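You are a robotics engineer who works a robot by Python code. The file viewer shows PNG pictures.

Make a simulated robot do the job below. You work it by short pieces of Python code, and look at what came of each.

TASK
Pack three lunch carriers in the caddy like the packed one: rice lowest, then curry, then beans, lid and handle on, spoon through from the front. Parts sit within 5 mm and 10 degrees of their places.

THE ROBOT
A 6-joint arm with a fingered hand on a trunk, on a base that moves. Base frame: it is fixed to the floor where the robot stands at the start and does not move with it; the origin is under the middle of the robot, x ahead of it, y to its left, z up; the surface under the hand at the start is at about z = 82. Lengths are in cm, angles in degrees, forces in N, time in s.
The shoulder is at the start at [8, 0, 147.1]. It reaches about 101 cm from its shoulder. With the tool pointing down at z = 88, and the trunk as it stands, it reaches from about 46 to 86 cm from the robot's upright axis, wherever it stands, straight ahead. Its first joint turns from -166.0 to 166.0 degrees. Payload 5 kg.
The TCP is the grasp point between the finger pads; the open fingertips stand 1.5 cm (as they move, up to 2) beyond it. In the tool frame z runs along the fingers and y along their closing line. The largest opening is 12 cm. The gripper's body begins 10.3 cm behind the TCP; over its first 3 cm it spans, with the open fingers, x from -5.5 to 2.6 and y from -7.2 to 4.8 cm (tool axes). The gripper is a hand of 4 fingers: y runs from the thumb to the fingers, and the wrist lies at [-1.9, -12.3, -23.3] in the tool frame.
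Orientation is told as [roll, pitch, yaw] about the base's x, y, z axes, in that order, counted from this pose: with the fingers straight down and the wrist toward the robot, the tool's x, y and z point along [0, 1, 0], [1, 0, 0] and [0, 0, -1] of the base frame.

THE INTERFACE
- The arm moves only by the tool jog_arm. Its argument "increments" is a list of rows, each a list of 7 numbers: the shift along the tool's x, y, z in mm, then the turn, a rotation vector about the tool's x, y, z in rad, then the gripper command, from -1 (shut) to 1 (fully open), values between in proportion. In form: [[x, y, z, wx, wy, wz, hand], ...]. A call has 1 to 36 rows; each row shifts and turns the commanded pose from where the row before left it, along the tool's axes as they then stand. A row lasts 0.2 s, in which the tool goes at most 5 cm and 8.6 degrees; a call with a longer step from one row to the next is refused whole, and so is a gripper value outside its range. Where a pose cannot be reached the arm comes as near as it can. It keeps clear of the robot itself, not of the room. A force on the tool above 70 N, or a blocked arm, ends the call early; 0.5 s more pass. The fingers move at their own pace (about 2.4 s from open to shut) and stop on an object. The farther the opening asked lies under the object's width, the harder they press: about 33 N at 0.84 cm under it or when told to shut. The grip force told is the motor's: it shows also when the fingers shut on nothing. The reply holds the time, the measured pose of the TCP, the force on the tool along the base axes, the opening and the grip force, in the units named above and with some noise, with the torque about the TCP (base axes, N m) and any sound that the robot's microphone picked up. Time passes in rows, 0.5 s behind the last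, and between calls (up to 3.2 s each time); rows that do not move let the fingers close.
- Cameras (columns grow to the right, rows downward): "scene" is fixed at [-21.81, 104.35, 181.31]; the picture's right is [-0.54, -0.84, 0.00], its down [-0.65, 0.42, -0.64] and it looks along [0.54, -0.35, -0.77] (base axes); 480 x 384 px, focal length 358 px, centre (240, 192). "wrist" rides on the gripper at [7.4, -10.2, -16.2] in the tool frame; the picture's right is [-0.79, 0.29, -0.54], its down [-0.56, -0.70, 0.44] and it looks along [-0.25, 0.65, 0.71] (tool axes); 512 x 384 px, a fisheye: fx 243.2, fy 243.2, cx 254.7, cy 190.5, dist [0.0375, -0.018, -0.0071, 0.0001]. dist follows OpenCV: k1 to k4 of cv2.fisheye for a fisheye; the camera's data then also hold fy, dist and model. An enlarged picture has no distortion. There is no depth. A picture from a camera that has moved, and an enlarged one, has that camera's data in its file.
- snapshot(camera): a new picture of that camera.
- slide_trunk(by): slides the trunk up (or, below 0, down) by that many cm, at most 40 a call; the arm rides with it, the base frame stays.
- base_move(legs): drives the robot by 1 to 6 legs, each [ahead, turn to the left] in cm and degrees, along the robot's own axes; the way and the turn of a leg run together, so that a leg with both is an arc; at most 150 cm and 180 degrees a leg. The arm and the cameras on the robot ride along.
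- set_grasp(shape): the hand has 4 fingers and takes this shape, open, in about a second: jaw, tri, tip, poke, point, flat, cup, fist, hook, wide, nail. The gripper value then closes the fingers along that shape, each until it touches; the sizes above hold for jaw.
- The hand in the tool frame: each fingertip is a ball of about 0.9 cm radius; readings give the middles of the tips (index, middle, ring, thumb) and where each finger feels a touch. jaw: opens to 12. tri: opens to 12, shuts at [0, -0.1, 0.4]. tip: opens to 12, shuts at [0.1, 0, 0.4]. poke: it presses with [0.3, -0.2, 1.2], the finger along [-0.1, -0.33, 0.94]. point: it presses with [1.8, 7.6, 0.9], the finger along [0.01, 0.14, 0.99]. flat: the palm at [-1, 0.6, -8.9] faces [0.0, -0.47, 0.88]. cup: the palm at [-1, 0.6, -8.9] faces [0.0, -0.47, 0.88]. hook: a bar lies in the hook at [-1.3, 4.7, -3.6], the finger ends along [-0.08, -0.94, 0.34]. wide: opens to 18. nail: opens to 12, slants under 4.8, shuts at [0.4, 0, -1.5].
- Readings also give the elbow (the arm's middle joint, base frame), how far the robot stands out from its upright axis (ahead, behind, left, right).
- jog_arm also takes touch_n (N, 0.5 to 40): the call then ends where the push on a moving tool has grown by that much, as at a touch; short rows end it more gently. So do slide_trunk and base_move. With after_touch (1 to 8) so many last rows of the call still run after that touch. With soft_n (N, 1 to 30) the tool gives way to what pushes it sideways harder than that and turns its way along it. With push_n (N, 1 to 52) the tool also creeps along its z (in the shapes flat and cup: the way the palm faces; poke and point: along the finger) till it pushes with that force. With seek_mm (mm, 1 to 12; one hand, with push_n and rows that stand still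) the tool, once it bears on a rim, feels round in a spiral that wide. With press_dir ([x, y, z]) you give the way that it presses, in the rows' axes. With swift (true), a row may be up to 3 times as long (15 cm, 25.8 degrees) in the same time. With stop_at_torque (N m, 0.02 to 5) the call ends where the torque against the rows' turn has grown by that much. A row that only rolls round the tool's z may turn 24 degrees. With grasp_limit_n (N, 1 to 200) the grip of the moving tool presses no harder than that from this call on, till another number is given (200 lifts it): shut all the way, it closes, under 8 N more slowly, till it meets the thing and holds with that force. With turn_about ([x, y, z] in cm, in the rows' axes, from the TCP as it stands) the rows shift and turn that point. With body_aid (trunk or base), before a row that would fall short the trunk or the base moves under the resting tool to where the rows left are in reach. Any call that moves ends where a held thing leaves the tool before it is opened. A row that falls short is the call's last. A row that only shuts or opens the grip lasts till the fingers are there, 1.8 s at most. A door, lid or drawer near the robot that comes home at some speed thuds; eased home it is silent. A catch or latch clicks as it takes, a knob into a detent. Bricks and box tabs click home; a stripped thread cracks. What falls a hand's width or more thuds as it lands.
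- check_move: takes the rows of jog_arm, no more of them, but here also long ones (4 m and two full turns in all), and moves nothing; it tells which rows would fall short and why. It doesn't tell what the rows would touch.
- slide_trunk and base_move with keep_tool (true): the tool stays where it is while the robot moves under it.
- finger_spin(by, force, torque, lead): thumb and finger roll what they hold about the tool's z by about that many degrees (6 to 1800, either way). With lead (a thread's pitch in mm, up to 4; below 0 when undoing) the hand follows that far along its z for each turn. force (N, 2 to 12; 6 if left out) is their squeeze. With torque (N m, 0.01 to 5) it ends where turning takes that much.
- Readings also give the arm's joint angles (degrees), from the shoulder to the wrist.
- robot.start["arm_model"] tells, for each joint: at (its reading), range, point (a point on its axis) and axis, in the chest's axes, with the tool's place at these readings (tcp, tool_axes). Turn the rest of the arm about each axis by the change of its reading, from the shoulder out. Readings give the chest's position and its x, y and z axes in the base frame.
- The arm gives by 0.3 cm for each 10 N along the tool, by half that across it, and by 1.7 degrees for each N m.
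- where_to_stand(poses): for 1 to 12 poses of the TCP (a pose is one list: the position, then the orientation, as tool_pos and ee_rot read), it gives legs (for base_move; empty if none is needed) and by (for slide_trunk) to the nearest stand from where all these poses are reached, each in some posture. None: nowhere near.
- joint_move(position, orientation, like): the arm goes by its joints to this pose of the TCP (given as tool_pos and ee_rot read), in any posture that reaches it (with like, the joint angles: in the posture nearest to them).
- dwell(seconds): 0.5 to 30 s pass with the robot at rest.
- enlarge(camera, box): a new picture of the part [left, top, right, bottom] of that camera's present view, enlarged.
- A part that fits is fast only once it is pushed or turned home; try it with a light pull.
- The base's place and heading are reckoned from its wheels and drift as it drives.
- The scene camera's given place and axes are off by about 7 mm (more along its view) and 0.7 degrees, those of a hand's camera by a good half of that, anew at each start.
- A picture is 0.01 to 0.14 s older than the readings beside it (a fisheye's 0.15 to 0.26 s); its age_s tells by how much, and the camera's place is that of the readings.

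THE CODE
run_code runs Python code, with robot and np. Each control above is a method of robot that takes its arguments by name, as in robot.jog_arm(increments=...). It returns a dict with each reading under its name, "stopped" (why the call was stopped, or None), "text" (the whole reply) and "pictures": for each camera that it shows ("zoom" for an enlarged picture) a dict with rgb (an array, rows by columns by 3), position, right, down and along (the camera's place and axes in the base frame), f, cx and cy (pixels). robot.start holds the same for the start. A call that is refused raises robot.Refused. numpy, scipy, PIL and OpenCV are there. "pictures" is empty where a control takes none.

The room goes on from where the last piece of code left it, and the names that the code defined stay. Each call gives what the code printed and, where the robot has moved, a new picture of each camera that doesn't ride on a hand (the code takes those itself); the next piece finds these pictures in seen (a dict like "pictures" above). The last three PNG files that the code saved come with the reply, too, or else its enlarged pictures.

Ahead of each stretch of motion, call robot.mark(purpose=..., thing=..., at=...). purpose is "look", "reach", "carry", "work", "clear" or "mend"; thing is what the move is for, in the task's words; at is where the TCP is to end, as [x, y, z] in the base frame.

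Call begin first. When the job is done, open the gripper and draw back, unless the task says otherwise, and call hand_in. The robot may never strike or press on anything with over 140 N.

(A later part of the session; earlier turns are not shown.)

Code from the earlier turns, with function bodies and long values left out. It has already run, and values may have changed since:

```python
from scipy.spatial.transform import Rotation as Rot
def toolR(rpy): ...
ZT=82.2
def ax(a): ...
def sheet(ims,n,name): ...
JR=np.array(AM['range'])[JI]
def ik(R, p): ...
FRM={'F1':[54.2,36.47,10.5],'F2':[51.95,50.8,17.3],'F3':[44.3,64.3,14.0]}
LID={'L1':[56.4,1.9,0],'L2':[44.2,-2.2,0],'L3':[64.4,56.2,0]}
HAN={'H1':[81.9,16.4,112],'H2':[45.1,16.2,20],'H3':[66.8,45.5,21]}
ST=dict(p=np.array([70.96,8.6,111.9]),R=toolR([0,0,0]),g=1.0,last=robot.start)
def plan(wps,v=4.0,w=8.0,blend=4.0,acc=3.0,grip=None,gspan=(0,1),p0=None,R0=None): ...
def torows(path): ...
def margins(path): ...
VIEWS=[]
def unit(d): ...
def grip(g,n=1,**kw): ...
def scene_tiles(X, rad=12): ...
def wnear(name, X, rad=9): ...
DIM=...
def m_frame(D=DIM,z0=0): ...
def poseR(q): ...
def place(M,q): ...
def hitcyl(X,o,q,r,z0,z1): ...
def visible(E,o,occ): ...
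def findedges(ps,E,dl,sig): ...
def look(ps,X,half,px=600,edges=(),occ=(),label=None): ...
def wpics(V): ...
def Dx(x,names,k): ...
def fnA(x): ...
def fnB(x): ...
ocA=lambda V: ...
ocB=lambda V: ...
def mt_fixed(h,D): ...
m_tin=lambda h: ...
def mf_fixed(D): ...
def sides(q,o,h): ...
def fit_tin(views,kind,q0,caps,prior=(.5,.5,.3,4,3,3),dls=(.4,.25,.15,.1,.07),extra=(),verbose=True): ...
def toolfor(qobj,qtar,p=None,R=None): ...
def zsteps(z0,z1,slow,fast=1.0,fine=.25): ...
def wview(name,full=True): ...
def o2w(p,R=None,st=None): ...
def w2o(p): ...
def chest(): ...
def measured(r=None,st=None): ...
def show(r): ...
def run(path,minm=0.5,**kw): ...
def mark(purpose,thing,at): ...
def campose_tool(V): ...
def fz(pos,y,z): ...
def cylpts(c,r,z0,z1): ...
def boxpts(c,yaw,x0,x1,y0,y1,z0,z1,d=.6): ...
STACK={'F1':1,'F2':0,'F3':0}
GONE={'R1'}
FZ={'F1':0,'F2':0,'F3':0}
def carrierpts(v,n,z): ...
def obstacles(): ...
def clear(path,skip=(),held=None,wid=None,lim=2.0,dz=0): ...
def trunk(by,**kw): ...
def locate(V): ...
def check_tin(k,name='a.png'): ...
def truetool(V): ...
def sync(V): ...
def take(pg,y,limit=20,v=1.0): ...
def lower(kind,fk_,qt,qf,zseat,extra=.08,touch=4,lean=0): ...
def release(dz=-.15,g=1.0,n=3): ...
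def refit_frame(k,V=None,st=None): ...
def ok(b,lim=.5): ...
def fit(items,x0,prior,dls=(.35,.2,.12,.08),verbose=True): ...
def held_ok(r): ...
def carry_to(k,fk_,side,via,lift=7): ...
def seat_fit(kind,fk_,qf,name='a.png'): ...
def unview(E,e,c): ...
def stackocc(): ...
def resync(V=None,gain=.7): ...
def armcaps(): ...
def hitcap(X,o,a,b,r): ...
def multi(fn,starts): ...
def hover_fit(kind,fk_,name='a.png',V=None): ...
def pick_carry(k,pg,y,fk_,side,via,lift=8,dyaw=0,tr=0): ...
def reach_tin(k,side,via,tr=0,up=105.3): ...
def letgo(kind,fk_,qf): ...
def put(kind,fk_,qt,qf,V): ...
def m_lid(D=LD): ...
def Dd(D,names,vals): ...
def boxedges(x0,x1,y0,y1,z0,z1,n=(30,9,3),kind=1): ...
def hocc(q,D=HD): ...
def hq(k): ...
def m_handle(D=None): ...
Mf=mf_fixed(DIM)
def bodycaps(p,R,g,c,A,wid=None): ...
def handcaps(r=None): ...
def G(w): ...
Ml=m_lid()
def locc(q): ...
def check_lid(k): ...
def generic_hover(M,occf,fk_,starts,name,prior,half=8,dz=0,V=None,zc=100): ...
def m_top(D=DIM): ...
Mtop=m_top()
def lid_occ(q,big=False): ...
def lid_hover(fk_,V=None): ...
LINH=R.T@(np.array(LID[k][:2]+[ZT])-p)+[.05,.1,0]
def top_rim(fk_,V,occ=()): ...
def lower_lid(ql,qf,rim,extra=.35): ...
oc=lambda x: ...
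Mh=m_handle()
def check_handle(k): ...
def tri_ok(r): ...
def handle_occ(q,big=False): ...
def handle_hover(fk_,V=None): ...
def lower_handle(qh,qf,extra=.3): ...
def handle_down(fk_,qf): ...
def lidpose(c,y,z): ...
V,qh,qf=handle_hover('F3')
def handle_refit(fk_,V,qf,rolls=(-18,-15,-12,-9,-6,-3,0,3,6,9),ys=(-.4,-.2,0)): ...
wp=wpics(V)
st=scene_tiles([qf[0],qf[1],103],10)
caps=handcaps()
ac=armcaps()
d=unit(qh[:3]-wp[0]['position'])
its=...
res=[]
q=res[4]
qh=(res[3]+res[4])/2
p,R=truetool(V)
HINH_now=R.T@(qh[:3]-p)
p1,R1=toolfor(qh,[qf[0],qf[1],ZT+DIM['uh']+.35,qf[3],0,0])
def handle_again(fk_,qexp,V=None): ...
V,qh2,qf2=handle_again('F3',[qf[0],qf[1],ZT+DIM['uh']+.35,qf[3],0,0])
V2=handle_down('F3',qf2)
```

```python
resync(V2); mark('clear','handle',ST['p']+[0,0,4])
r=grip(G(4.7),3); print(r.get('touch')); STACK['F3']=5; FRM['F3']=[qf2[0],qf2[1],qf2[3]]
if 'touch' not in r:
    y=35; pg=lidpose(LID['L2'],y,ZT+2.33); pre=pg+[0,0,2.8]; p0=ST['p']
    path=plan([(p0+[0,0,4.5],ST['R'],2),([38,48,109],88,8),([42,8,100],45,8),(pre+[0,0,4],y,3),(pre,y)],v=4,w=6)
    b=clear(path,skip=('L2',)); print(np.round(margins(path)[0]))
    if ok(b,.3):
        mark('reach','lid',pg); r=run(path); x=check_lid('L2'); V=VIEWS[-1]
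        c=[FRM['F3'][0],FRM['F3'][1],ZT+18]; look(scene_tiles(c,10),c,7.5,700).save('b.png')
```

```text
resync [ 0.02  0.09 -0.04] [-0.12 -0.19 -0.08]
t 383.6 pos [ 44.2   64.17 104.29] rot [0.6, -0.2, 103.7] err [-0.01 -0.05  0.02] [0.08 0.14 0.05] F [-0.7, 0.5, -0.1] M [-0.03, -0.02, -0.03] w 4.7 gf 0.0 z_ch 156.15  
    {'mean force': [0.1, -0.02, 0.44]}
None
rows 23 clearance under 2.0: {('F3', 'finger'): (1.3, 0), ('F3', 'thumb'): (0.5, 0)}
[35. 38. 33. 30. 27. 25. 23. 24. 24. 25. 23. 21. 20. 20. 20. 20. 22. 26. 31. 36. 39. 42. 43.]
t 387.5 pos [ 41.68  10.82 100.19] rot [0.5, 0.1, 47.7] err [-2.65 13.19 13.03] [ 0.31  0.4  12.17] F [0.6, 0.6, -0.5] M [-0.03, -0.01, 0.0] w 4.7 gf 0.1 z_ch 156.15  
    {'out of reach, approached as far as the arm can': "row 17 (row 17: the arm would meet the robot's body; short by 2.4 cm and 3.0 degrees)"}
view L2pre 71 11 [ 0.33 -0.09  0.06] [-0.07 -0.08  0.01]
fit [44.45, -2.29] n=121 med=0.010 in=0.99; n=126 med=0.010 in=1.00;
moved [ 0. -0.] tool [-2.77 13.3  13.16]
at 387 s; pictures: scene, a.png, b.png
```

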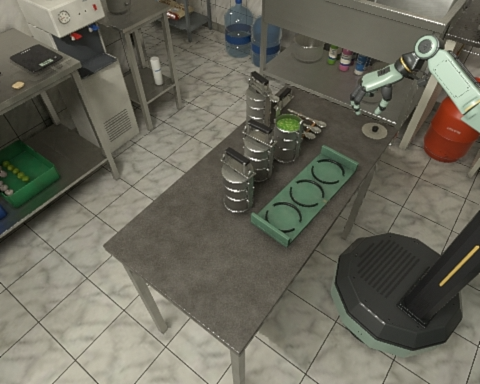

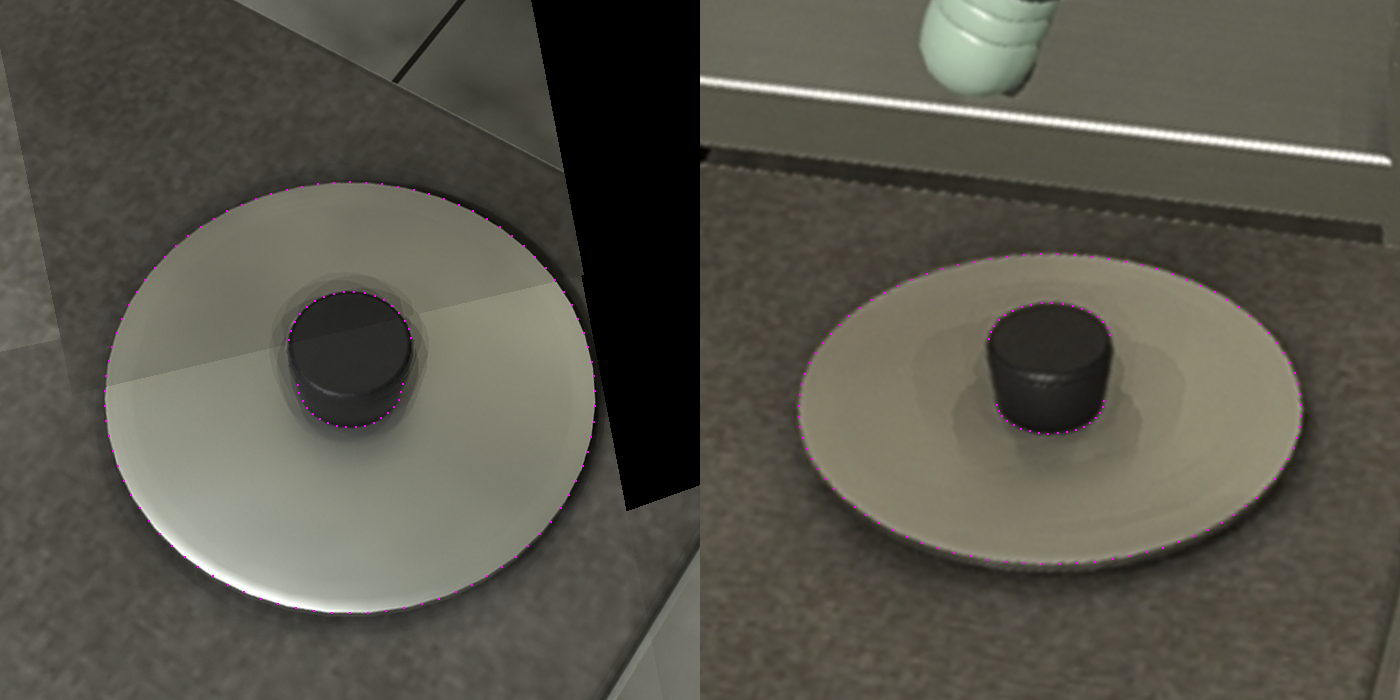

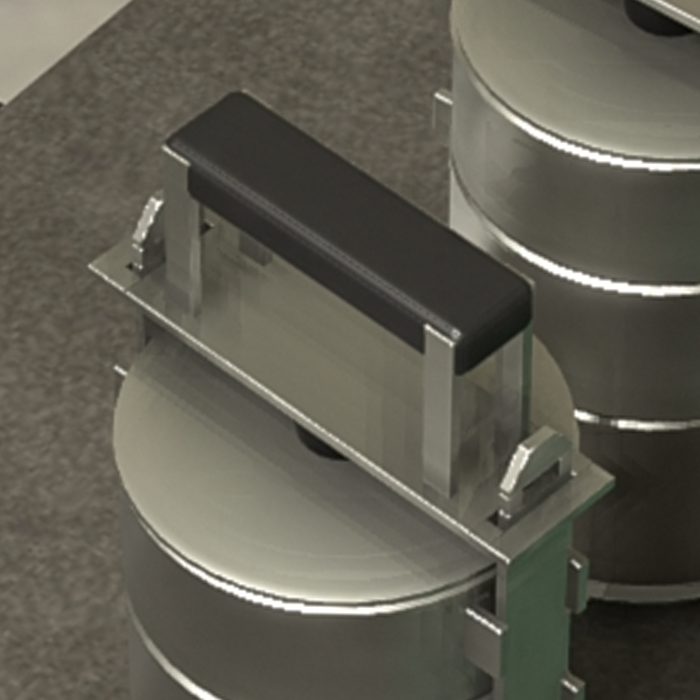

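```python
print(r['text'])
ST['p'],ST['R']=campose_tool(V); print(ST['p'],measured()[0])
def chk(path):
    out=[]
    rows=torows(path)
    if len(rows)>36: rows=torows(path[1::2]) if len(rows)<=72 else torows(path[2::3])
    c=robot.check_move(increments=rows); return c['text']
for y in (0,20,35,50,65,80):
    pg=lidpose(LID['L2'],y,ZT+2.33); pre=pg+[0,0,2.8]
    path=plan([(pre+[0,0,3],y,3),(pre,y,0),(pg,y)],v=4,w=6)
    print(y,chk(path))
```

```text
time: 387.5
tool_pos: [41.95, 11.27, 100.19]
ee_rot: [0.5, 0.1, 47.7]
ft_force: [0.6, 0.6, -0.5]
moment: [-0.03, -0.01, 0.0]
gripper_width: 4.7
gripper_force: 0.1
shape: tri
fingertips: [[1.11, 3.31, 0.39], [-1.06, 3.3, 0.44], [-3.28, -0.9, -6.65], [-0.04, -3.42, 0.3]]
joint angles: [14.7, -17.0, 0.0, 126.3, 28.6, -85.4, -47.8]
elbow: [2.05, 3.02, 116.16]
out of reach, approached as far as the arm can: row 17 (row 17: the arm would meet the robot's body; short by 2.4 cm and 3.0 degrees)
joints allow a turn about the tool's z of: [0.0, -50.0]
trunk travel left (down, up): [-84.0, 0.0]
robot x, y, heading: [2.22, 1.22, 10.8]
stands out: [48.3, 29.6, 33.8, 33.8]
chest position: [2.22, 1.0, 156.15]
chest axes: [[0.9831, 0.1832, -0.0002], [-0.1832, 0.9831, -0.0001], [0.0002, 0.0001, 1.0]]
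[ 41.6   10.9  100.27] [ 41.68  10.82 100.19]
0 would fall short: row 2, 3, 4, 5, 6, 7, 8, 9, 10, 11, 12, 13 (row 2: the arm would meet the robot's body; short by 1.0 cm and 3.0 degrees; the last pose is in reach with the trunk moved by -25.0 cm; with body_aid the robot looks for a place from which the rows are in reach)
fingertips at the last pose, as now bent (base frame): [[48.2, -0.7, 83.9], [48.2, -2.9, 83.9], [44.0, -5.1, 90.9], [41.5, -1.8, 84.0]]
20 would fall short: row 1, 2, 3, 4, 5, 6, 7, 8, 9, 10 (row 1: the arm would meet the robot's body; short by 0.4 cm and 1.0 degrees; another posture of the arm reaches the last pose; with body_aid the robot looks for a place from which the rows are in reach)
fingertips at the last pose, as now bent (base frame): [[47.6, 0.4, 83.9], [48.4, -1.7, 83.9], [45.2, -5.2, 90.9], [41.7, -3.0, 84.0]]
35 would fall short: row 2, 3, 4 (row 2: the arm would meet the robot's body; short by 1.8 cm and 1.0 degrees; another posture of the arm reaches the last pose; with body_aid the robot looks for a place from which the rows are in reach)
fingertips at the last pose, as now bent (base frame): [[47.0, 0.9, 83.8], [48.2, -0.9, 83.9], [46.1, -5.1, 91.0], [42.1, -3.8, 84.0]]
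50 every row is in reach
fingertips at the last pose, as now bent (base frame): [[46.2, 1.4, 83.8], [47.9, 0.0, 83.8], [46.9, -4.7, 90.9], [42.8, -4.5, 84.0]]
65 every row is in reach
fingertips at the last pose, as now bent (base frame): [[45.4, 1.5, 83.8], [47.4, 0.6, 83.9], [47.6, -4.1, 91.0], [43.6, -5.0, 84.0]]
80 every row is in reach
fingertips at the last pose, as now bent (base frame): [[44.5, 1.5, 83.8], [46.6, 1.2, 83.8], [48.1, -3.3, 90.9], [44.5, -5.3, 84.0]]
at 387 s; pictures: scene
```

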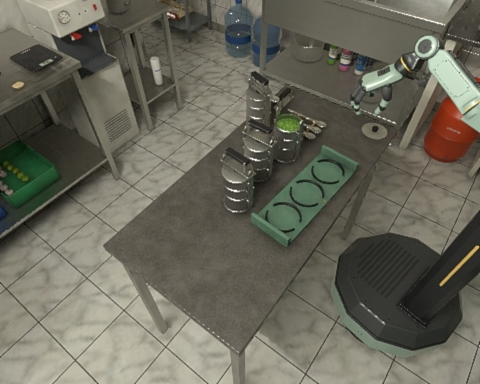

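```python
def run(path,minm=0.5,**kw):
    m,el=margins(path)
    if m.min()<minm: print('margins',np.round(m)); raise RuntimeError('out of reach')
    t=chk(path)
    if not t.startswith('every row'): print(t); raise RuntimeError('check_move')
    for i in range(0,len(path),36):
        part=path[i:i+36]; r=robot.jog_arm(increments=torows(part),**kw)
        if r['stopped'] or any(k.startswith('out of reach') for k in r):
            ST['p'],ST['R']=measured(r);ST['g']=part[-1][2]; show(r)
            if not r['stopped']: raise RuntimeError('fell short')
            return r
        ST['p'],ST['R'],ST['g']=part[-1]
    show(r); return r
print(robot.check_move(increments=[[0,0,0,0,0,0,ST['g']]])['text'])
po,Ro=np.array(r['tool_pos']),toolR(r['ee_rot']); print(np.array(r['fingertips'])@Ro.T+po)
y=68; pg=lidpose(LID['L2'],y,ZT+2.33); pre=pg+[0,0,2.8]
path=plan([(pre+[0,0,3],y,3),(pre,y)],v=3.5,w=6)
b=clear(path,skip=('L2',)); print(chk(path))
```

```text
every row is in reach
fingertips at the last pose, as now bent (base frame): [[43.4, 14.6, 99.7], [45.1, 13.1, 99.7], [43.9, 8.5, 106.8], [39.7, 8.9, 99.9]]
[[ 43.35  14.47  99.8 ]
 [ 44.95  13.    99.74]
 [ 43.82   8.37 106.81]
 [ 39.68   8.71  99.9 ]]
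rows 9 clearance under 2.0: {}
every row is in reach
fingertips at the last pose, as now bent (base frame): [[45.2, 1.5, 86.6], [47.2, 0.7, 86.6], [47.7, -4.0, 93.8], [43.7, -5.1, 86.8]]
at 387 s; pictures: scene
```

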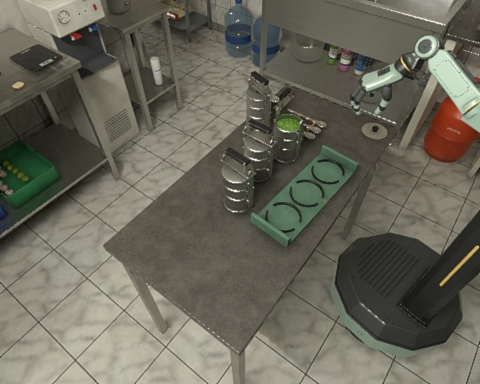

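```python
mark('reach','lid',pg); r=run(path); x=check_lid('L2'); V=VIEWS[-1]; print(np.degrees(Rot.from_matrix(truetool(V)[1]@ST['R'].T).as_rotvec()))
```

```text
t 389.6 pos [44.71 -2.18 86.95] rot [-0.5, 0.0, 68.5] err [ 0.32  0.25 -0.21] [-0.19 -0.46 -0.03] F [0.4, -0.2, -0.2] M [0.0, 0.04, 0.04] w 4.7 gf 0.1 z_ch 156.15  
view L2pre 14 19 [0.05 0.08 0.04] [0.01 0.13 0.1 ]
fit [44.44, -2.28] n=96 med=0.012 in=0.97; n=113 med=0.010 in=0.99;
moved [-0.01  0.  ] tool [ 0.15  0.29 -0.1 ]
[-0.11 -0.3   0.06]
at 390 s; pictures: scene, a.png
```

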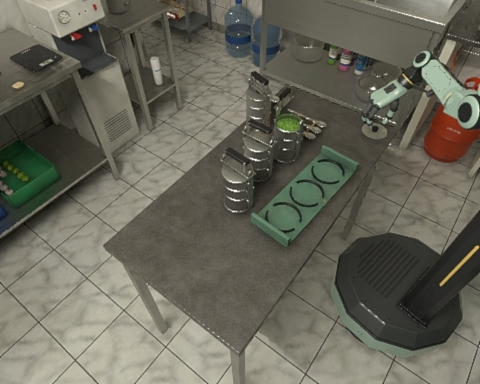

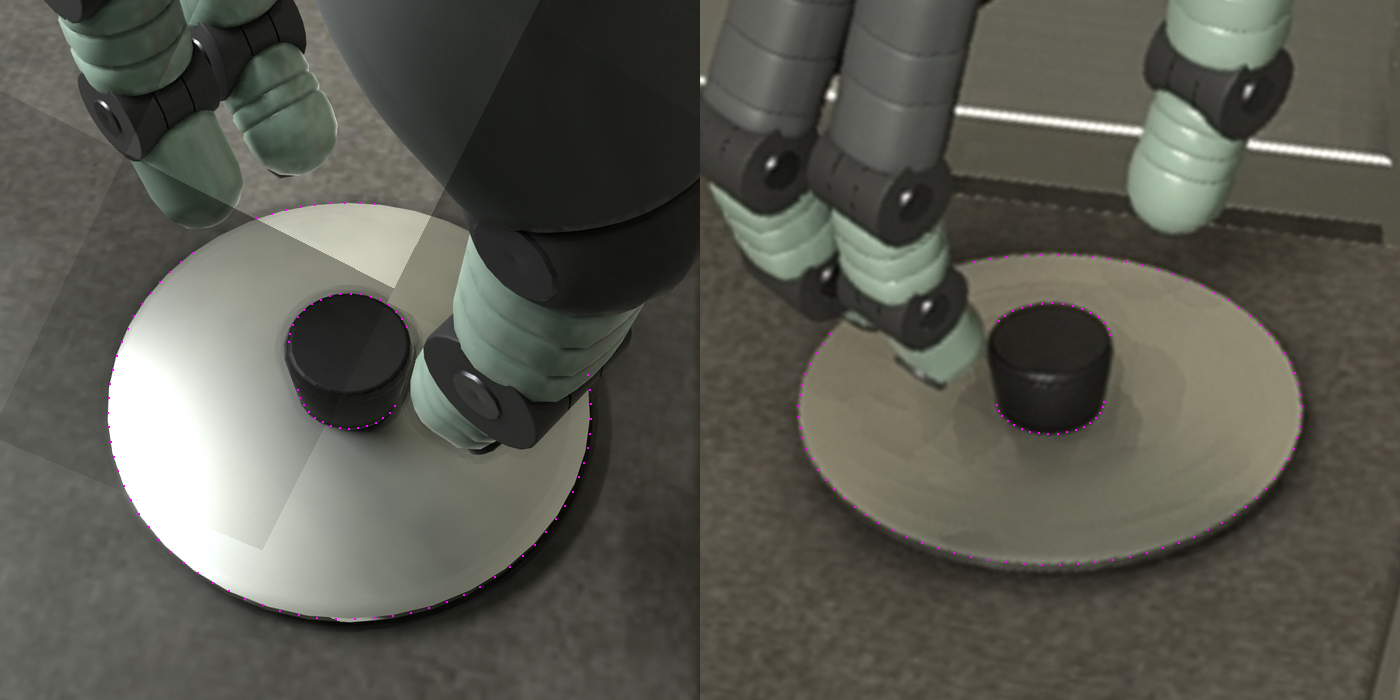

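```python
ST['p']=ST['p']+np.array([.15,.22,-.13])
r=take(lidpose(x,y,ZT+2.35),y,limit=12,v=.7); print(tri_ok(r))
fr=FRM['F1']; yf=fr[2]+90; R=toolR([0,0,yf]); hov=np.array([fr[0],fr[1],ZT+DIM['uh']+1.0])-R@LINH
p0=ST['p']
path=plan([(p0+[0,0,5],y,3),([51,17,103],88,8),(hov+[-.3,-2.5,1.8],yf,2),(hov,yf)],v=3.5,w=6,acc=4)
b=clear(path,skip=('L2',),held=(LINH,5.1,2.3)); print(np.round(margins(path)[0]),chk(path))
if tri_ok(r) and ok(b,.9):
    GONE.add('L2'); mark('carry','lid',[fr[0],fr[1],ZT+17.3]); r=run(path); print(tri_ok(r))
    V,ql,qf=lid_hover('F1'); rim=top_rim('F1',V,lid_occ(ql,True)); print(rim-qf[:3])
```

```text
t 391.4 pos [44.34 -2.63 84.49] rot [-0.5, 0.0, 68.5] err [-0.04 -0.21  0.11] [-0.19 -0.46 -0.03] F [-0.9, 0.0, 0.6] M [0.03, -0.01, -0.02] w 4.7 gf 0.1 z_ch 156.15  
t 393.8 pos [44.35 -2.64 84.49] rot [-0.5, 0.0, 68.5] err [-0.03 -0.22  0.11] [-0.19 -0.46 -0.03] F [0.7, -0.7, 0.5] M [-0.03, -0.02, -0.01] w 1.68 gf 8.6 z_ch 156.15  
    {'mean force': [-0.02, 0.0, -0.06], 'touch': [[0.89, 1.03, 0.28], [-0.71, 0.97, 0.4], None, [0.09, -1.27, 0.26]]}
[[1.03, 1.63, 0.52], [-1.1, 1.36, 0.49], [-3.35, -0.65, -7.59], [0.02, -2.09, 0.28]]
True
rows 18 clearance under 2.0: {('F1', 'held'): (1.0, 17)}
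[26. 24. 21. 19. 18. 16. 15. 13. 12. 11. 10. 11. 11. 12. 12. 15. 17. 17.] every row is in reach
fingertips at the last pose, as now bent (base frame): [[53.1, 37.4, 104.2], [55.3, 37.7, 104.2], [57.8, 36.1, 112.3], [54.9, 34.0, 104.4]]
t 397.9 pos [ 54.38  35.56 104.84] rot [-0.3, 0.3, 102.3] err [-0.07 -0.16  0.22] [-0.23 -0.36 -0.07] F [-0.4, -0.2, -0.5] M [-0.01, 0.0, 0.01] w 1.55 gf 8.3 z_ch 156.15  
    {'touch': [[0.88, 1.02, 0.39], [-0.66, 0.92, 0.41], None, [-0.02, -1.29, 0.31]]}
True
   56.0 [54.25, 35.58, 102.38, -0.0, 0.63, 0.12] [[61.0, 0.0, 0.92]]
   56.0 [54.25, 35.59, 102.36, 0.0, 0.8, 0.21] [[62.0, 0.01, 0.9]]
   56.0 [54.25, 35.58, 102.36, 0.0, 0.63, 0.34] [[61.0, 0.01, 0.92]]
fit [54.19, 35.61, 102.33, -0.0, 0.66, 1.37, 54.29, 35.96, 12.44, 0.01, 0.11, 0.03, -0.02, 0.03, 0.02] n=62 med=0.009 in=0.92; n=54 med=0.020 in=0.67; n=129 med=0.022 in=0.68; n=176 med=0.012 in=0.93; n=68 med=0.019 in=0.74; n=97 med=0.012 in=0.98;
frame moved [-0.13  0.07] 0.5895614189653138 off (along, right) [-0.18  0.32] in hand [0.09 0.01 2.42] true-cmd [-0.18 -0.09  0.13]
   66.0 [54.4, 35.87, 97.05] [[34.0, 0.02, 0.71], [54.0, 0.02, 0.78]]
   65.0 [54.15, 35.92, 97.22] [[41.0, 0.01, 0.93], [40.0, 0.02, 0.68]]
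   64.0 [54.4, 35.88, 97.05] [[35.0, 0.02, 0.71], [55.0, 0.02, 0.71]]
[ 0.11 -0.09 15.02]
at 398 s; pictures: scene, a.png
```

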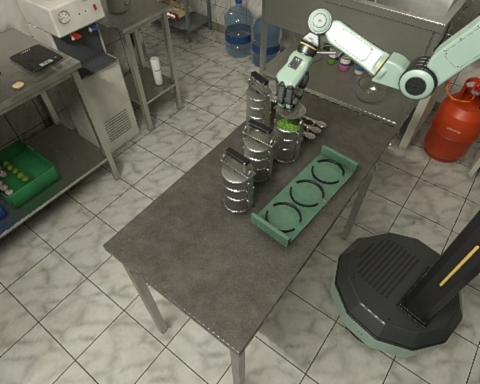

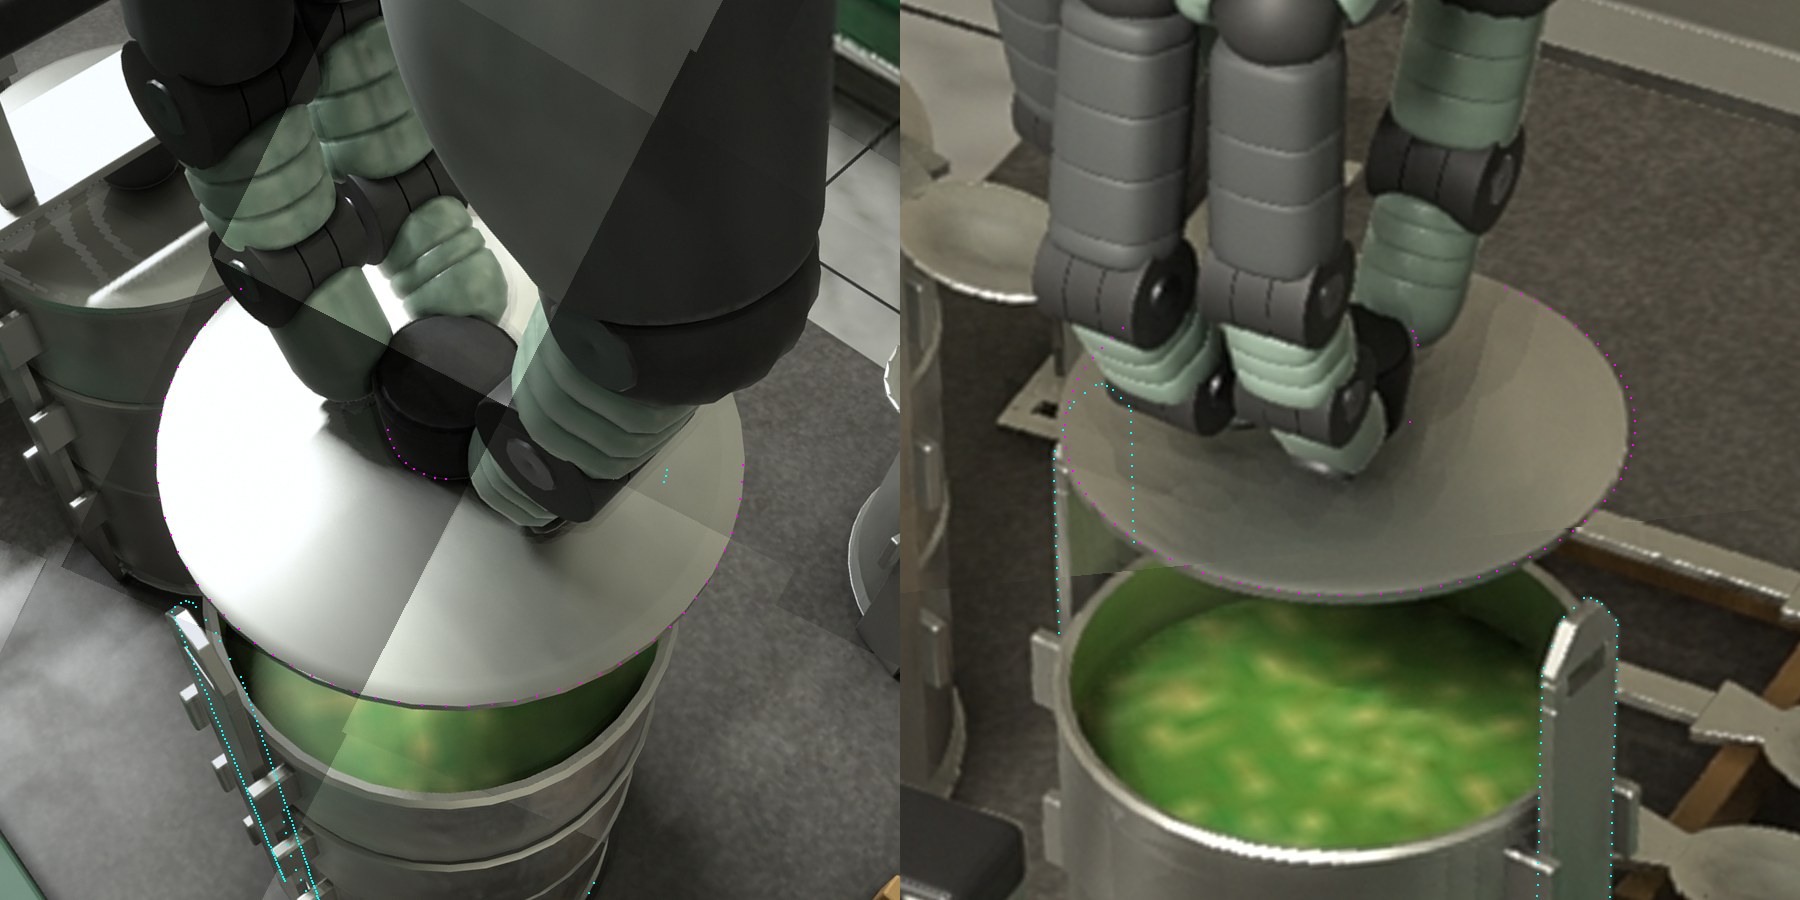

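```python
def hover2(M,occf,fk_,qo,qf,prior,V,half=8,dz=0,zc=100,N=14,seed=0):
    V.pop('e',None); fr=FRM[fk_]; st=scene_tiles([fr[0],fr[1],zc],13); caps=handcaps(); ac=armcaps(); wp=wpics(V); cw=wp[0]['position']
    MF=np.vstack([Mf,Mtop,Mtop]); zf=ZT+FZ[fk_]
    frm=lambda x:place(MF,np.array([x[0],x[1],zf,x[2]])); oF=caps+occf(qo,True)+stackocc()
    its=[(wp,lambda x:unview(frm(x),x[3:],cw),lambda x:oF,1),(st,frm,lambda x:oF+ac,.7)]
    rng=np.random.default_rng(seed); x0=np.array([qf[0],qf[1],qf[3],0,0,0,0,0,0.])
    def one(x):
        x=fit(its,x,[.3,.3,2,.1,.1,.1,.12,.12,.12],dls=(.15,.1,.07),verbose=False); return x
    x=multi(one,[x0]+[x0+rng.normal(size=9)*[.05,.05,.3,0,0,0,.1,.1,.1] for _ in range(N)])
    V['e']=np.r_[np.radians(x[3:6]),x[6:]]; wp=wpics(V); qf=np.array([x[0],x[1],zf,x[2]]); d=unit(qo[:3]-cw)
    oT=lambda q:caps+occf(q); its=[(wp,lambda q:place(M,q),oT,1),(st,lambda q:place(M,q),lambda q:oT(q)+ac,.7)]
    qo=multi(lambda q:fit(its,q,prior,dls=(.2,.14,.1,.07),verbose=False),[qo+np.r_[x[6:]+d*s_,0,0,0] for s_ in(-.3,-.2,-.1,0,.1,.2,.3)]+[np.r_[qo[:3]+x[6:]+d*s_,qo[3],0,0] for s_ in(-.2,0,.2)])
    sheet([look(ps,qo[:3]+[0,0,dz],half,900,[place(M,qo),place(Mf,qf)],oT(qo)+stackocc()) for ps in(wp,st)],2,'a.png')
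    u,rr=ax(qf[3]); d=qo[:3]-qf[:3]; p,R=truetool(V)
    print('frame',qf,'off (along, right)',np.array([d@u,d@rr]),'in hand',R.T@(qo[:3]-p),'true-cmd',p-ST['p']); return qo,qf
ql,qf=hover2(Ml,lid_occ,'F1',ql,qf,np.array([.3,.3,.2,.01,2,2]),V); rim=top_rim('F1',V,lid_occ(ql,True)); print(rim-qf[:3])
```

```text
672.0 [54.29, 35.96, 12.47, -0.03, 0.01, -0.02, 0.08, 0.14, -0.09] [[326.0, 0.01, 0.96], [382.0, 0.01, 0.94]]
   669.0 [54.29, 35.96, 12.47, -0.0, 0.01, -0.0, 0.08, 0.12, -0.06] [[325.0, 0.01, 0.95], [382.0, 0.01, 0.94]]
   659.0 [54.29, 35.97, 12.47, 0.02, -0.01, -0.02, 0.07, 0.06, 0.02] [[323.0, 0.01, 0.93], [382.0, 0.01, 0.94]]
   112.0 [54.33, 35.66, 102.36, -0.0, 0.5, 0.25] [[62.0, 0.01, 0.79], [67.0, 0.01, 0.94]]
   112.0 [54.33, 35.66, 102.36, -0.0, 0.49, 0.25] [[62.0, 0.01, 0.79], [68.0, 0.01, 0.93]]
   112.0 [54.31, 35.69, 102.33, 0.0, -0.37, -0.95] [[54.0, 0.02, 0.91], [67.0, 0.01, 0.94]]
frame [54.29 35.96 82.03 12.47] off (along, right) [-0.03  0.3 ] in hand [ 0.1  -0.04  2.27] true-cmd [-0.05  0.02  0.02]
   81.0 [54.27, 36.0, 97.2] [[42.0, 0.0, 0.98], [55.0, 0.02, 0.73]]
   79.0 [54.27, 36.0, 97.2] [[42.0, 0.01, 0.95], [55.0, 0.02, 0.71]]
   66.0 [54.37, 35.88, 97.06] [[35.0, 0.02, 0.74], [53.0, 0.02, 0.75]]
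[-0.02  0.03 15.17]
at 398 s; pictures: a.png
```

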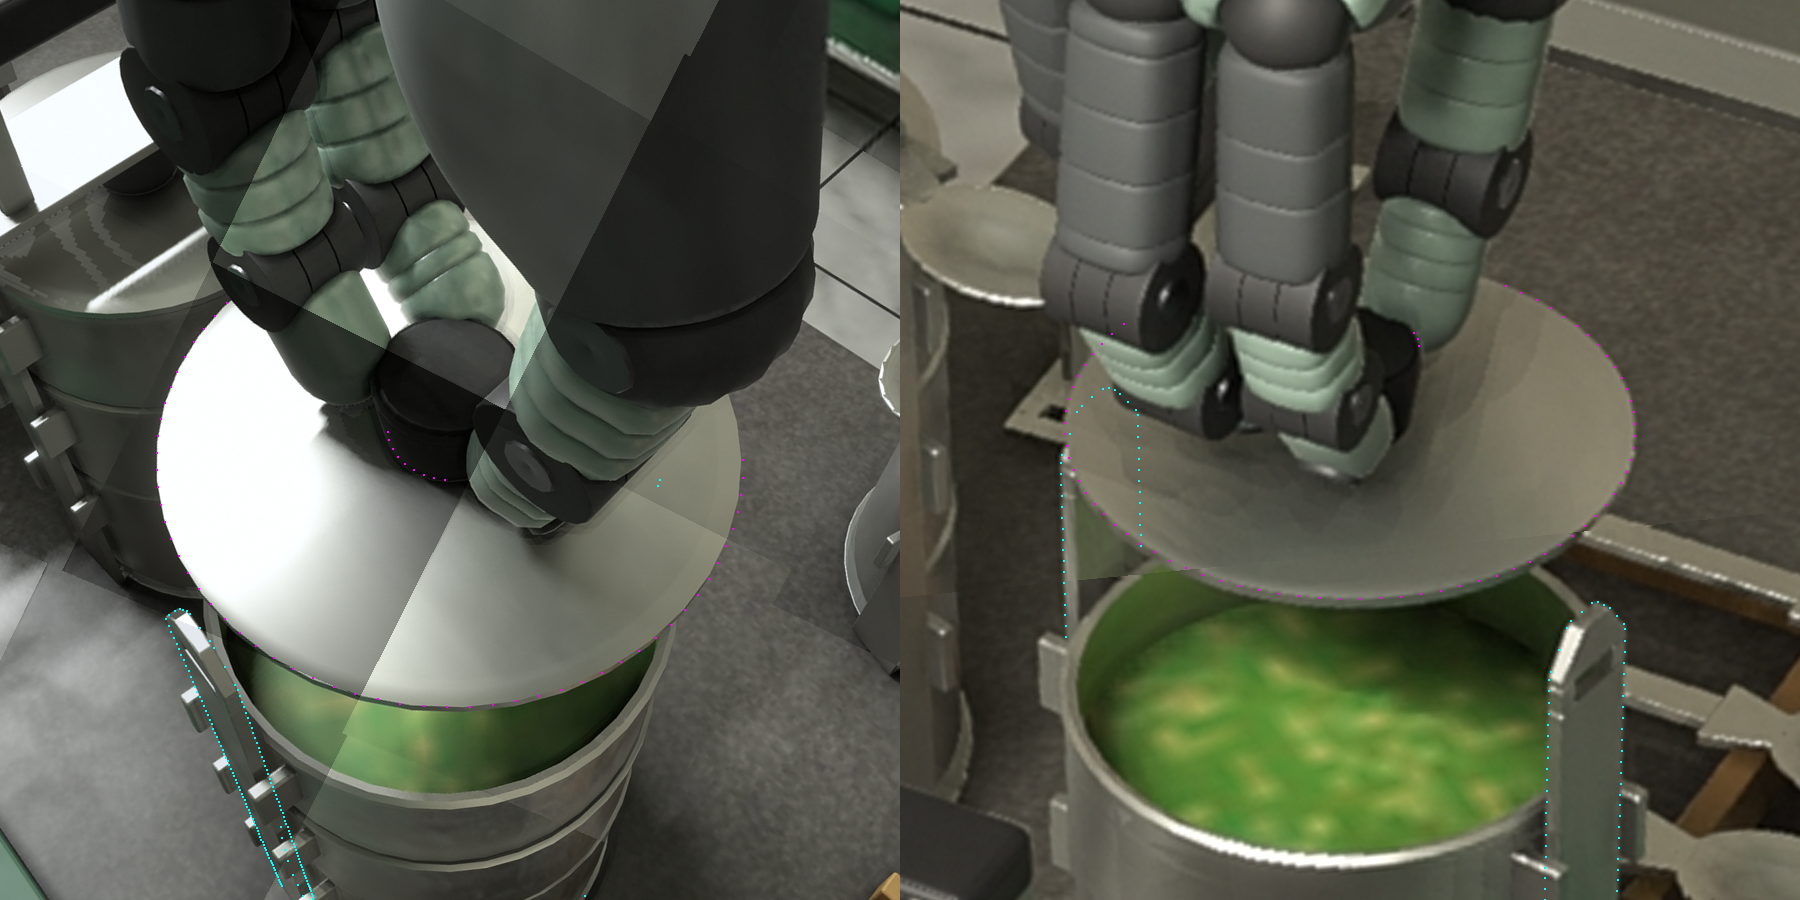

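```python
FRM['F1']=[qf[0],qf[1],qf[3]]; r=lower_lid(ql,qf,rim)
V2=wview('LF1down'); p,R=campose_tool(V2); print('lid origin over table',(p+R@LINH)[2]-ZT)
c=[qf[0],qf[1],ZT+16]; sheet([look(wpics(V2),c,7.5,800),look(scene_tiles(c,10),c,7.5,800)],2,'b.png')
```

```text
t 402.1 pos [54.37 35.84 99.27] rot [-0.7, 0.7, 102.2] err [0. 0. 0.] [0. 0. 0.] F [1.2, -0.3, 1.0] M [0.02, 0.02, -0.02] w 1.69 gf 9.8 z_ch 156.14 STOP stopped in row 17: the force on the tool changed by as much as was asked; the commanded pose now lies on the row's line, as far along as the tool got
    {'touch': [[0.9, 1.0, 0.4], [-0.73, 0.96, 0.37], None, [-0.05, -1.23, 0.31]], 'stopped in row 17': "the force on the tool changed by as much as was asked; the commanded pose now lies on the row's line, as far along as the tool got"}
lid origin over table 14.93399433717643
at 402 s; pictures: scene, b.png
```

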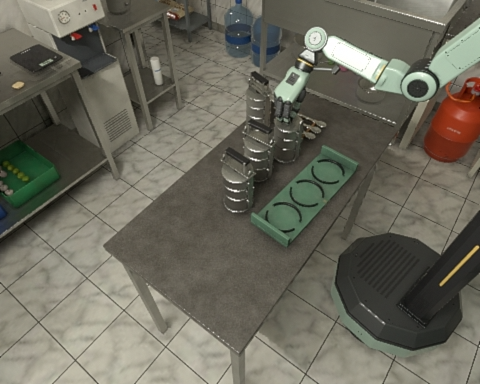

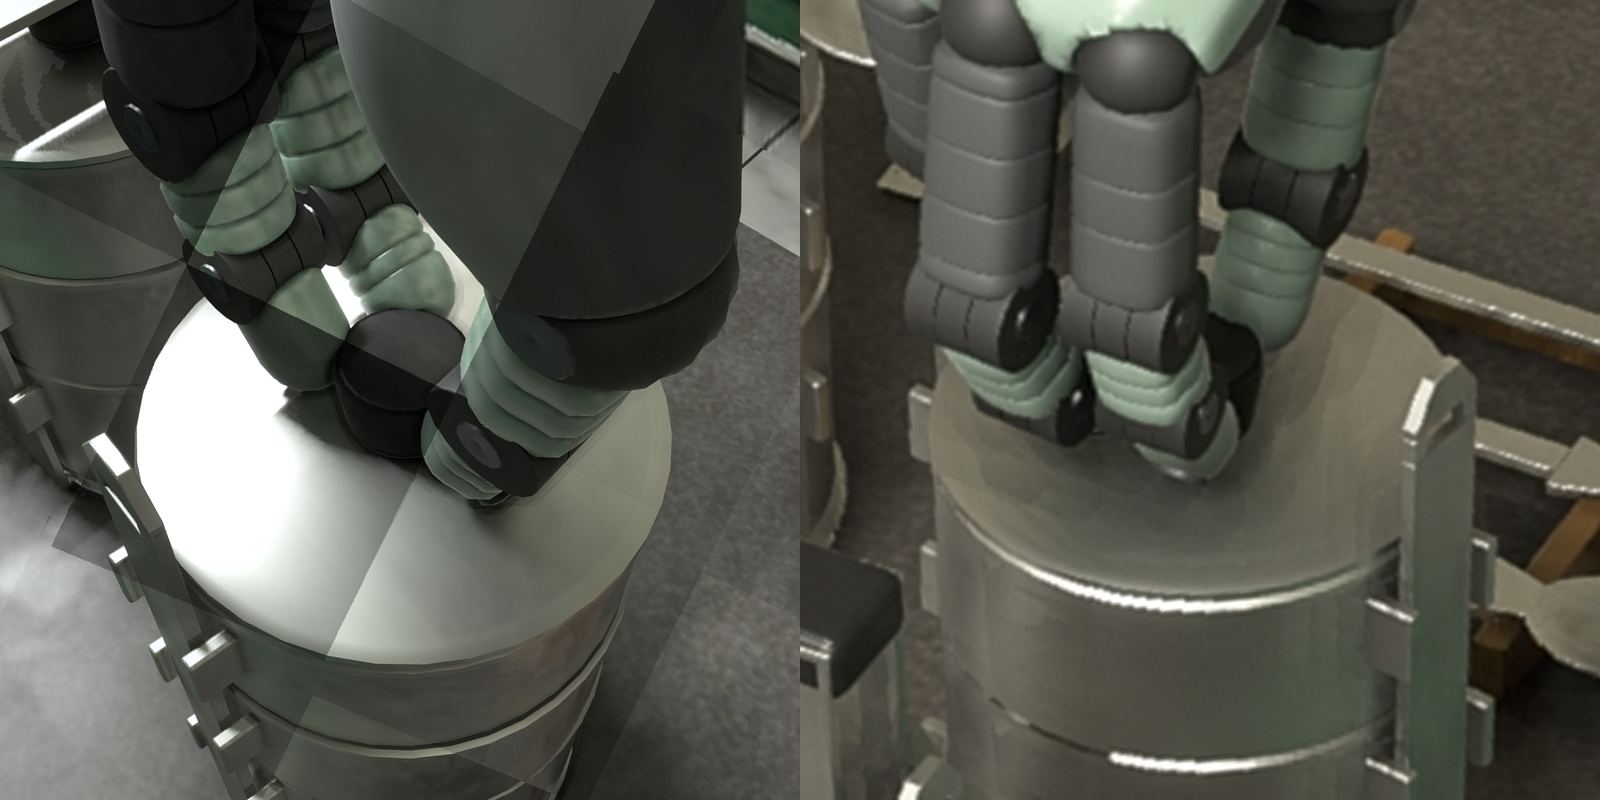

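```python
resync(V2); mark('clear','lid',ST['p']+[0,0,6])
r=grip(G(4.4),3); print(r.get('touch')); STACK['F1']=4
h=HAN['H1']; y=h[2]-90; pg=np.array([h[0],h[1],ZT+4.95]); pre=pg+[0,0,2.8]; p0=ST['p']
path=plan([(p0+[0,0,6],ST['R'],2.5),([64,18,103],60,8),(pre+[-1,-.5,5],y,3),(pre,y,0),(pg,y)],v=4,w=7)
b=clear(path,skip=('H1',)); print(np.round(margins(path)[0]),chk(path))
c,A=chest()
for dz in (0,-2,-4,-6): 
    q=ik(A.T@toolR([0,0,y]),A.T@(pg-c-[0,0,dz])); print(dz,q)
print(JR)
```

```text
resync [0.03 0.12 0.01] [ 0.09 -0.08 -0.04]
t 403.8 pos [54.51 35.85 99.36] rot [-0.7, 0.7, 102.2] err [ 0.12 -0.08  0.08] [-0.07  0.06  0.03] F [-0.1, 0.1, 0.1] M [0.01, 0.01, -0.03] w 4.3 gf 0.1 z_ch 156.15  
    {'mean force': [-0.02, 0.04, 0.14]}
None
rows 18 clearance under 2.0: {('F1', 'finger'): (0.7, 0), ('F1', 'thumb'): (0.9, 0)}
[ 23.  21.  17.  18.  20.  22.  24.  27.  31.  35.  41.  48.  45.  36.  23.   4. -99. -99.] would fall short: row 17, 18 (row 17: the arm is stretched; short by 1.0 cm and 0.0 degrees; the last pose is in reach with the trunk moved by -15.0 cm; with body_aid the robot looks for a place from which the rows are in reach)
fingertips at the last pose, as now bent (base frame): [[83.2, 20.0, 86.3], [84.2, 17.8, 86.3], [81.5, 14.3, 93.4], [77.8, 16.3, 86.6]]
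0 None
-2 None
-4 [  2.48  40.69  32.51  15.11 -38.19 -24.5 ]
-6 [  2.48  38.34  40.56  13.49 -43.71 -22.35]
[[-164.  164.]
 [ -66.  124.]
 [   2.  147.]
 [-164.  164.]
 [-115.  115.]
 [-172.  172.]]
at 404 s; pictures: scene
```

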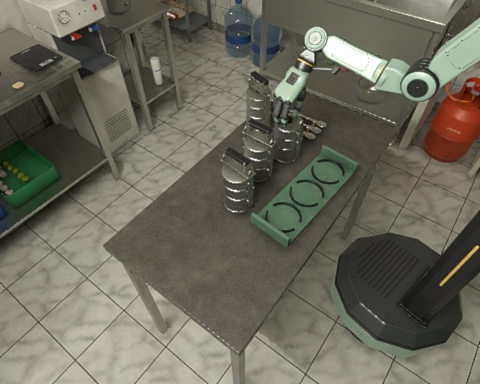

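```python
path=plan([(p0+[0,0,6],ST['R'],2.5),([64,18,103],60,8),(pre+[-2,-.5,7],y,3),(pre+[0,0,4.5],y)],v=4,w=7)
b=clear(path,skip=('H1',)); print(np.round(margins(path)[0]))
mark('reach','handle',pg); r=run(path); r=trunk(-4.5); x=check_handle('H1'); V=VIEWS[-1]
c=[FRM['F1'][0],FRM['F1'][1],ZT+16]; look(scene_tiles(c,10),c,7.5,700).save('b.png')
```

```text
rows 17 clearance under 2.0: {('F1', 'finger'): (0.7, 0), ('F1', 'thumb'): (0.9, 0)}
[23. 21. 17. 18. 20. 22. 24. 27. 30. 34. 39. 45. 50. 43. 36. 28. 25.]
t 407.6 pos [80.55 16.84 94.17] rot [-0.2, 0.3, 23.9] err [-0.06 -0.06 -0.11] [-0.3  0.2  0.3] F [1.0, -0.1, -0.4] M [0.03, 0.03, -0.01] w 4.3 gf 0.1 z_ch 156.15  
t 408.8 pos [80.55 16.8  89.72] rot [-0.2, 0.4, 23.9] err [-0.06 -0.1  -0.11] [-0.34  0.29  0.3 ] F [0.2, 0.0, 0.3] M [0.01, -0.01, -0.03] w 4.3 gf 0.1 z_ch 151.7  
view H1pre 22 9 [-0.06  0.02  0.05] [ 0.17  0.01 -0.  ]
fit [80.6, 16.9, 112.89] n=96 med=0.010 in=0.80; n=132 med=0.020 in=0.78;
moved [-0.01  0.   -0.18] tool [ 0.01  0.09 -0.25]
at 409 s; pictures: scene, a.png, b.png
```

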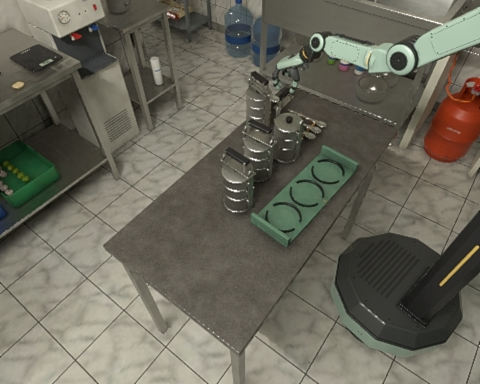

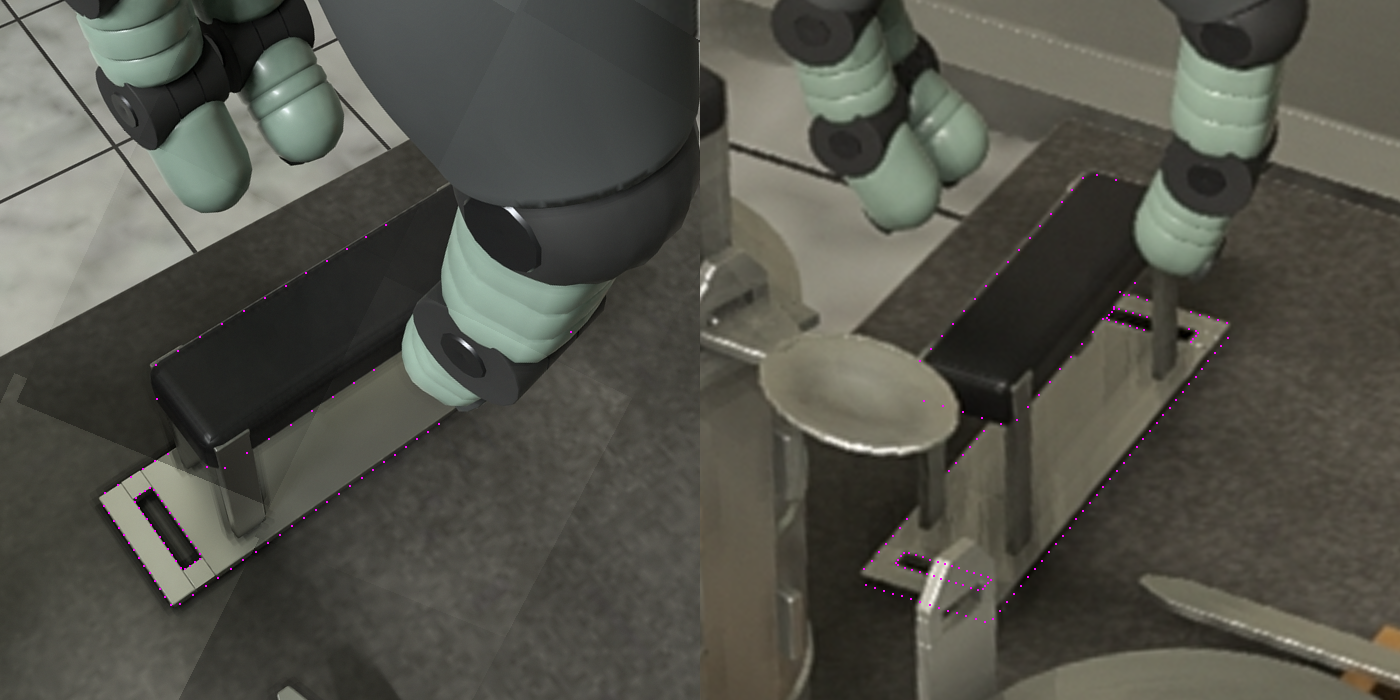

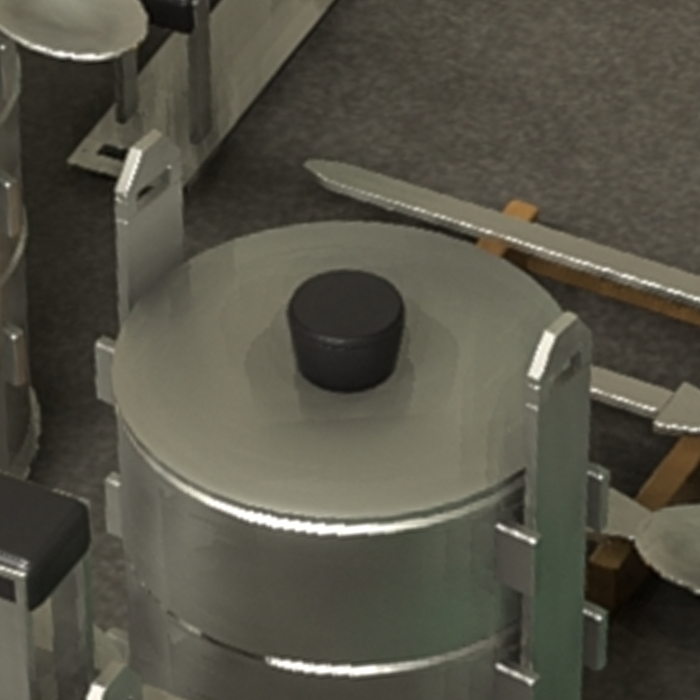

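```python
ST['p']=ST['p']+np.array([0,.05,-.2]); y=x[2]-90
r=take(np.array([x[0],x[1],ZT+4.95]),y,limit=15,v=.7); print(tri_ok(r))
fr=FRM['F1']
if tri_ok(r):
    GONE.add('H1'); mark('carry','handle',[fr[0],fr[1],ZT+22.1]); r=trunk(4.4); print(tri_ok(r))
    F=np.array(r['fingertips']); HINH=np.array([-.09,(F[0,1]+F[1,1])/4+F[3,1]/2,4.95]); print(HINH)
    yf=fr[2]+90; R=toolR([0,0,yf]); hov=np.array([fr[0],fr[1],ZT+DIM['uh']+.7])-R@HINH; p0=ST['p']
    path=plan([(p0+[-3,-1,5],y,3),([62,17,106],70,8),(hov+[0,-2.5,1.8],yf,2),(hov,yf)],v=3.5,w=6,acc=4)
    b=clear(path,skip=('H1',),held=(HINH,6.5,5)); print(np.round(margins(path)[0]),chk(path))
```

```text
t 410.5 pos [80.42 16.69 86.85] rot [-0.2, 0.4, 23.5] err [-0.18 -0.21 -0.13] [-0.34  0.29  0.08] F [0.5, 0.5, -0.2] M [-0.01, 0.04, 0.02] w 4.3 gf 0.0 z_ch 151.69  
t 412.6 pos [80.44 16.69 86.86] rot [-0.2, 0.3, 23.5] err [-0.16 -0.21 -0.12] [-0.3   0.2   0.08] F [0.1, 0.3, -0.1] M [-0.03, -0.02, 0.01] w 2.04 gf 14.8 z_ch 151.69  
    {'mean force': [-0.11, 0.23, 0.18], 'touch': [[1.19, 1.03, 0.4], [-1.13, 1.02, 0.45], None, [0.0, -1.44, 0.3]]}
[[1.19, 1.73, 0.52], [-1.17, 1.72, 0.52], [-3.3, -0.67, -7.37], [0.01, -2.14, 0.28]]
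True
t 413.8 pos [80.44 16.78 91.36] rot [-0.2, 0.3, 23.5] err [-0.16 -0.12  0.07] [-0.3   0.2   0.08] F [0.5, -0.4, -1.4] M [-0.02, 0.0, 0.04] w 2.04 gf 14.9 z_ch 156.0  
    {'touch': [[1.25, 1.07, 0.45], [-1.13, 0.97, 0.52], None, [0.01, -1.42, 0.3]]}
True
[-0.09 -0.21  4.95]
rows 21 clearance under 2.0: {('F1', 'held'): (0.7, 20)}
[18. 25. 34. 45. 48. 49. 44. 39. 34. 30. 26. 22. 18. 15. 14. 12. 11. 10. 12. 13. 14.] every row is in reach
fingertips at the last pose, as now bent (base frame): [[52.7, 38.0, 106.6], [55.0, 38.5, 106.6], [57.6, 36.9, 114.8], [54.7, 34.4, 106.8]]
at 414 s; pictures: scene
```

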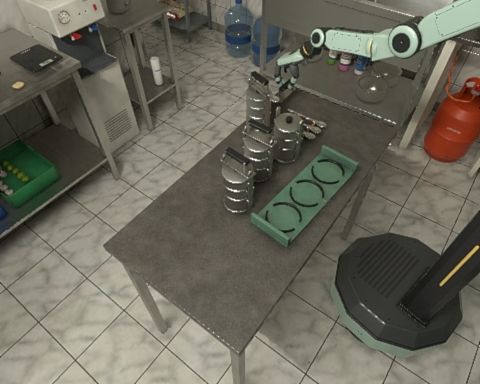

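```python
r=run(path); print(tri_ok(r))
V=wview('HF1hover'); p,R=campose_tool(V); yw=np.degrees(np.arctan2(-R[1,0],-R[0,0])); q0=np.r_[p+R@HINH,yw+.5,0,0]
qh,qf=hover2(Mh,handle_occ,'F1',q0,np.array([fr[0],fr[1],ZT,fr[2]]),np.array([.3,.3,.2,2,2,2]),V,half=7.5,dz=1)
```

```text
t 418.2 pos [ 54.07  35.92 107.21] rot [0.4, 0.0, 103.1] err [-0.09 -0.23  0.27] [-0.09  0.39  0.11] F [0.3, 0.4, -0.9] M [0.0, 0.02, -0.01] w 1.94 gf 15.0 z_ch 156.01  
    {'touch': [[1.11, 1.09, 0.39], [-1.1, 1.12, 0.5], None, [0.04, -1.36, 0.3]]}
True
   603.0 [54.27, 35.97, 12.51, -0.15, 0.02, 0.03, -0.05, 0.02, -0.07] [[316.0, 0.01, 0.91], [343.0, 0.01, 0.92]]
   588.0 [54.27, 35.97, 12.51, -0.15, 0.01, 0.02, -0.05, 0.02, -0.08] [[310.0, 0.01, 0.88], [343.0, 0.01, 0.92]]
   585.0 [54.27, 35.97, 12.57, 0.07, 0.01, -0.06, -0.06, -0.24, 0.26] [[303.0, 0.01, 0.89], [345.0, 0.01, 0.92]]
   185.0 [54.06, 35.69, 102.36, 12.39, -0.54, 1.1] [[94.0, 0.01, 0.85], [115.0, 0.01, 0.91]]
   185.0 [54.06, 35.69, 102.36, 12.39, -0.54, 1.1] [[94.0, 0.01, 0.85], [115.0, 0.01, 0.91]]
   169.0 [54.06, 35.68, 102.37, 12.35, -0.52, 1.08] [[95.0, 0.01, 0.79], [115.0, 0.01, 0.82]]
frame [54.27 35.97 82.03 12.51] off (along, right) [-0.27  0.23] in hand [-0.04 -0.24  4.71] true-cmd [-0.16 -0.2   0.13]
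at 418 s; pictures: scene, a.png
```

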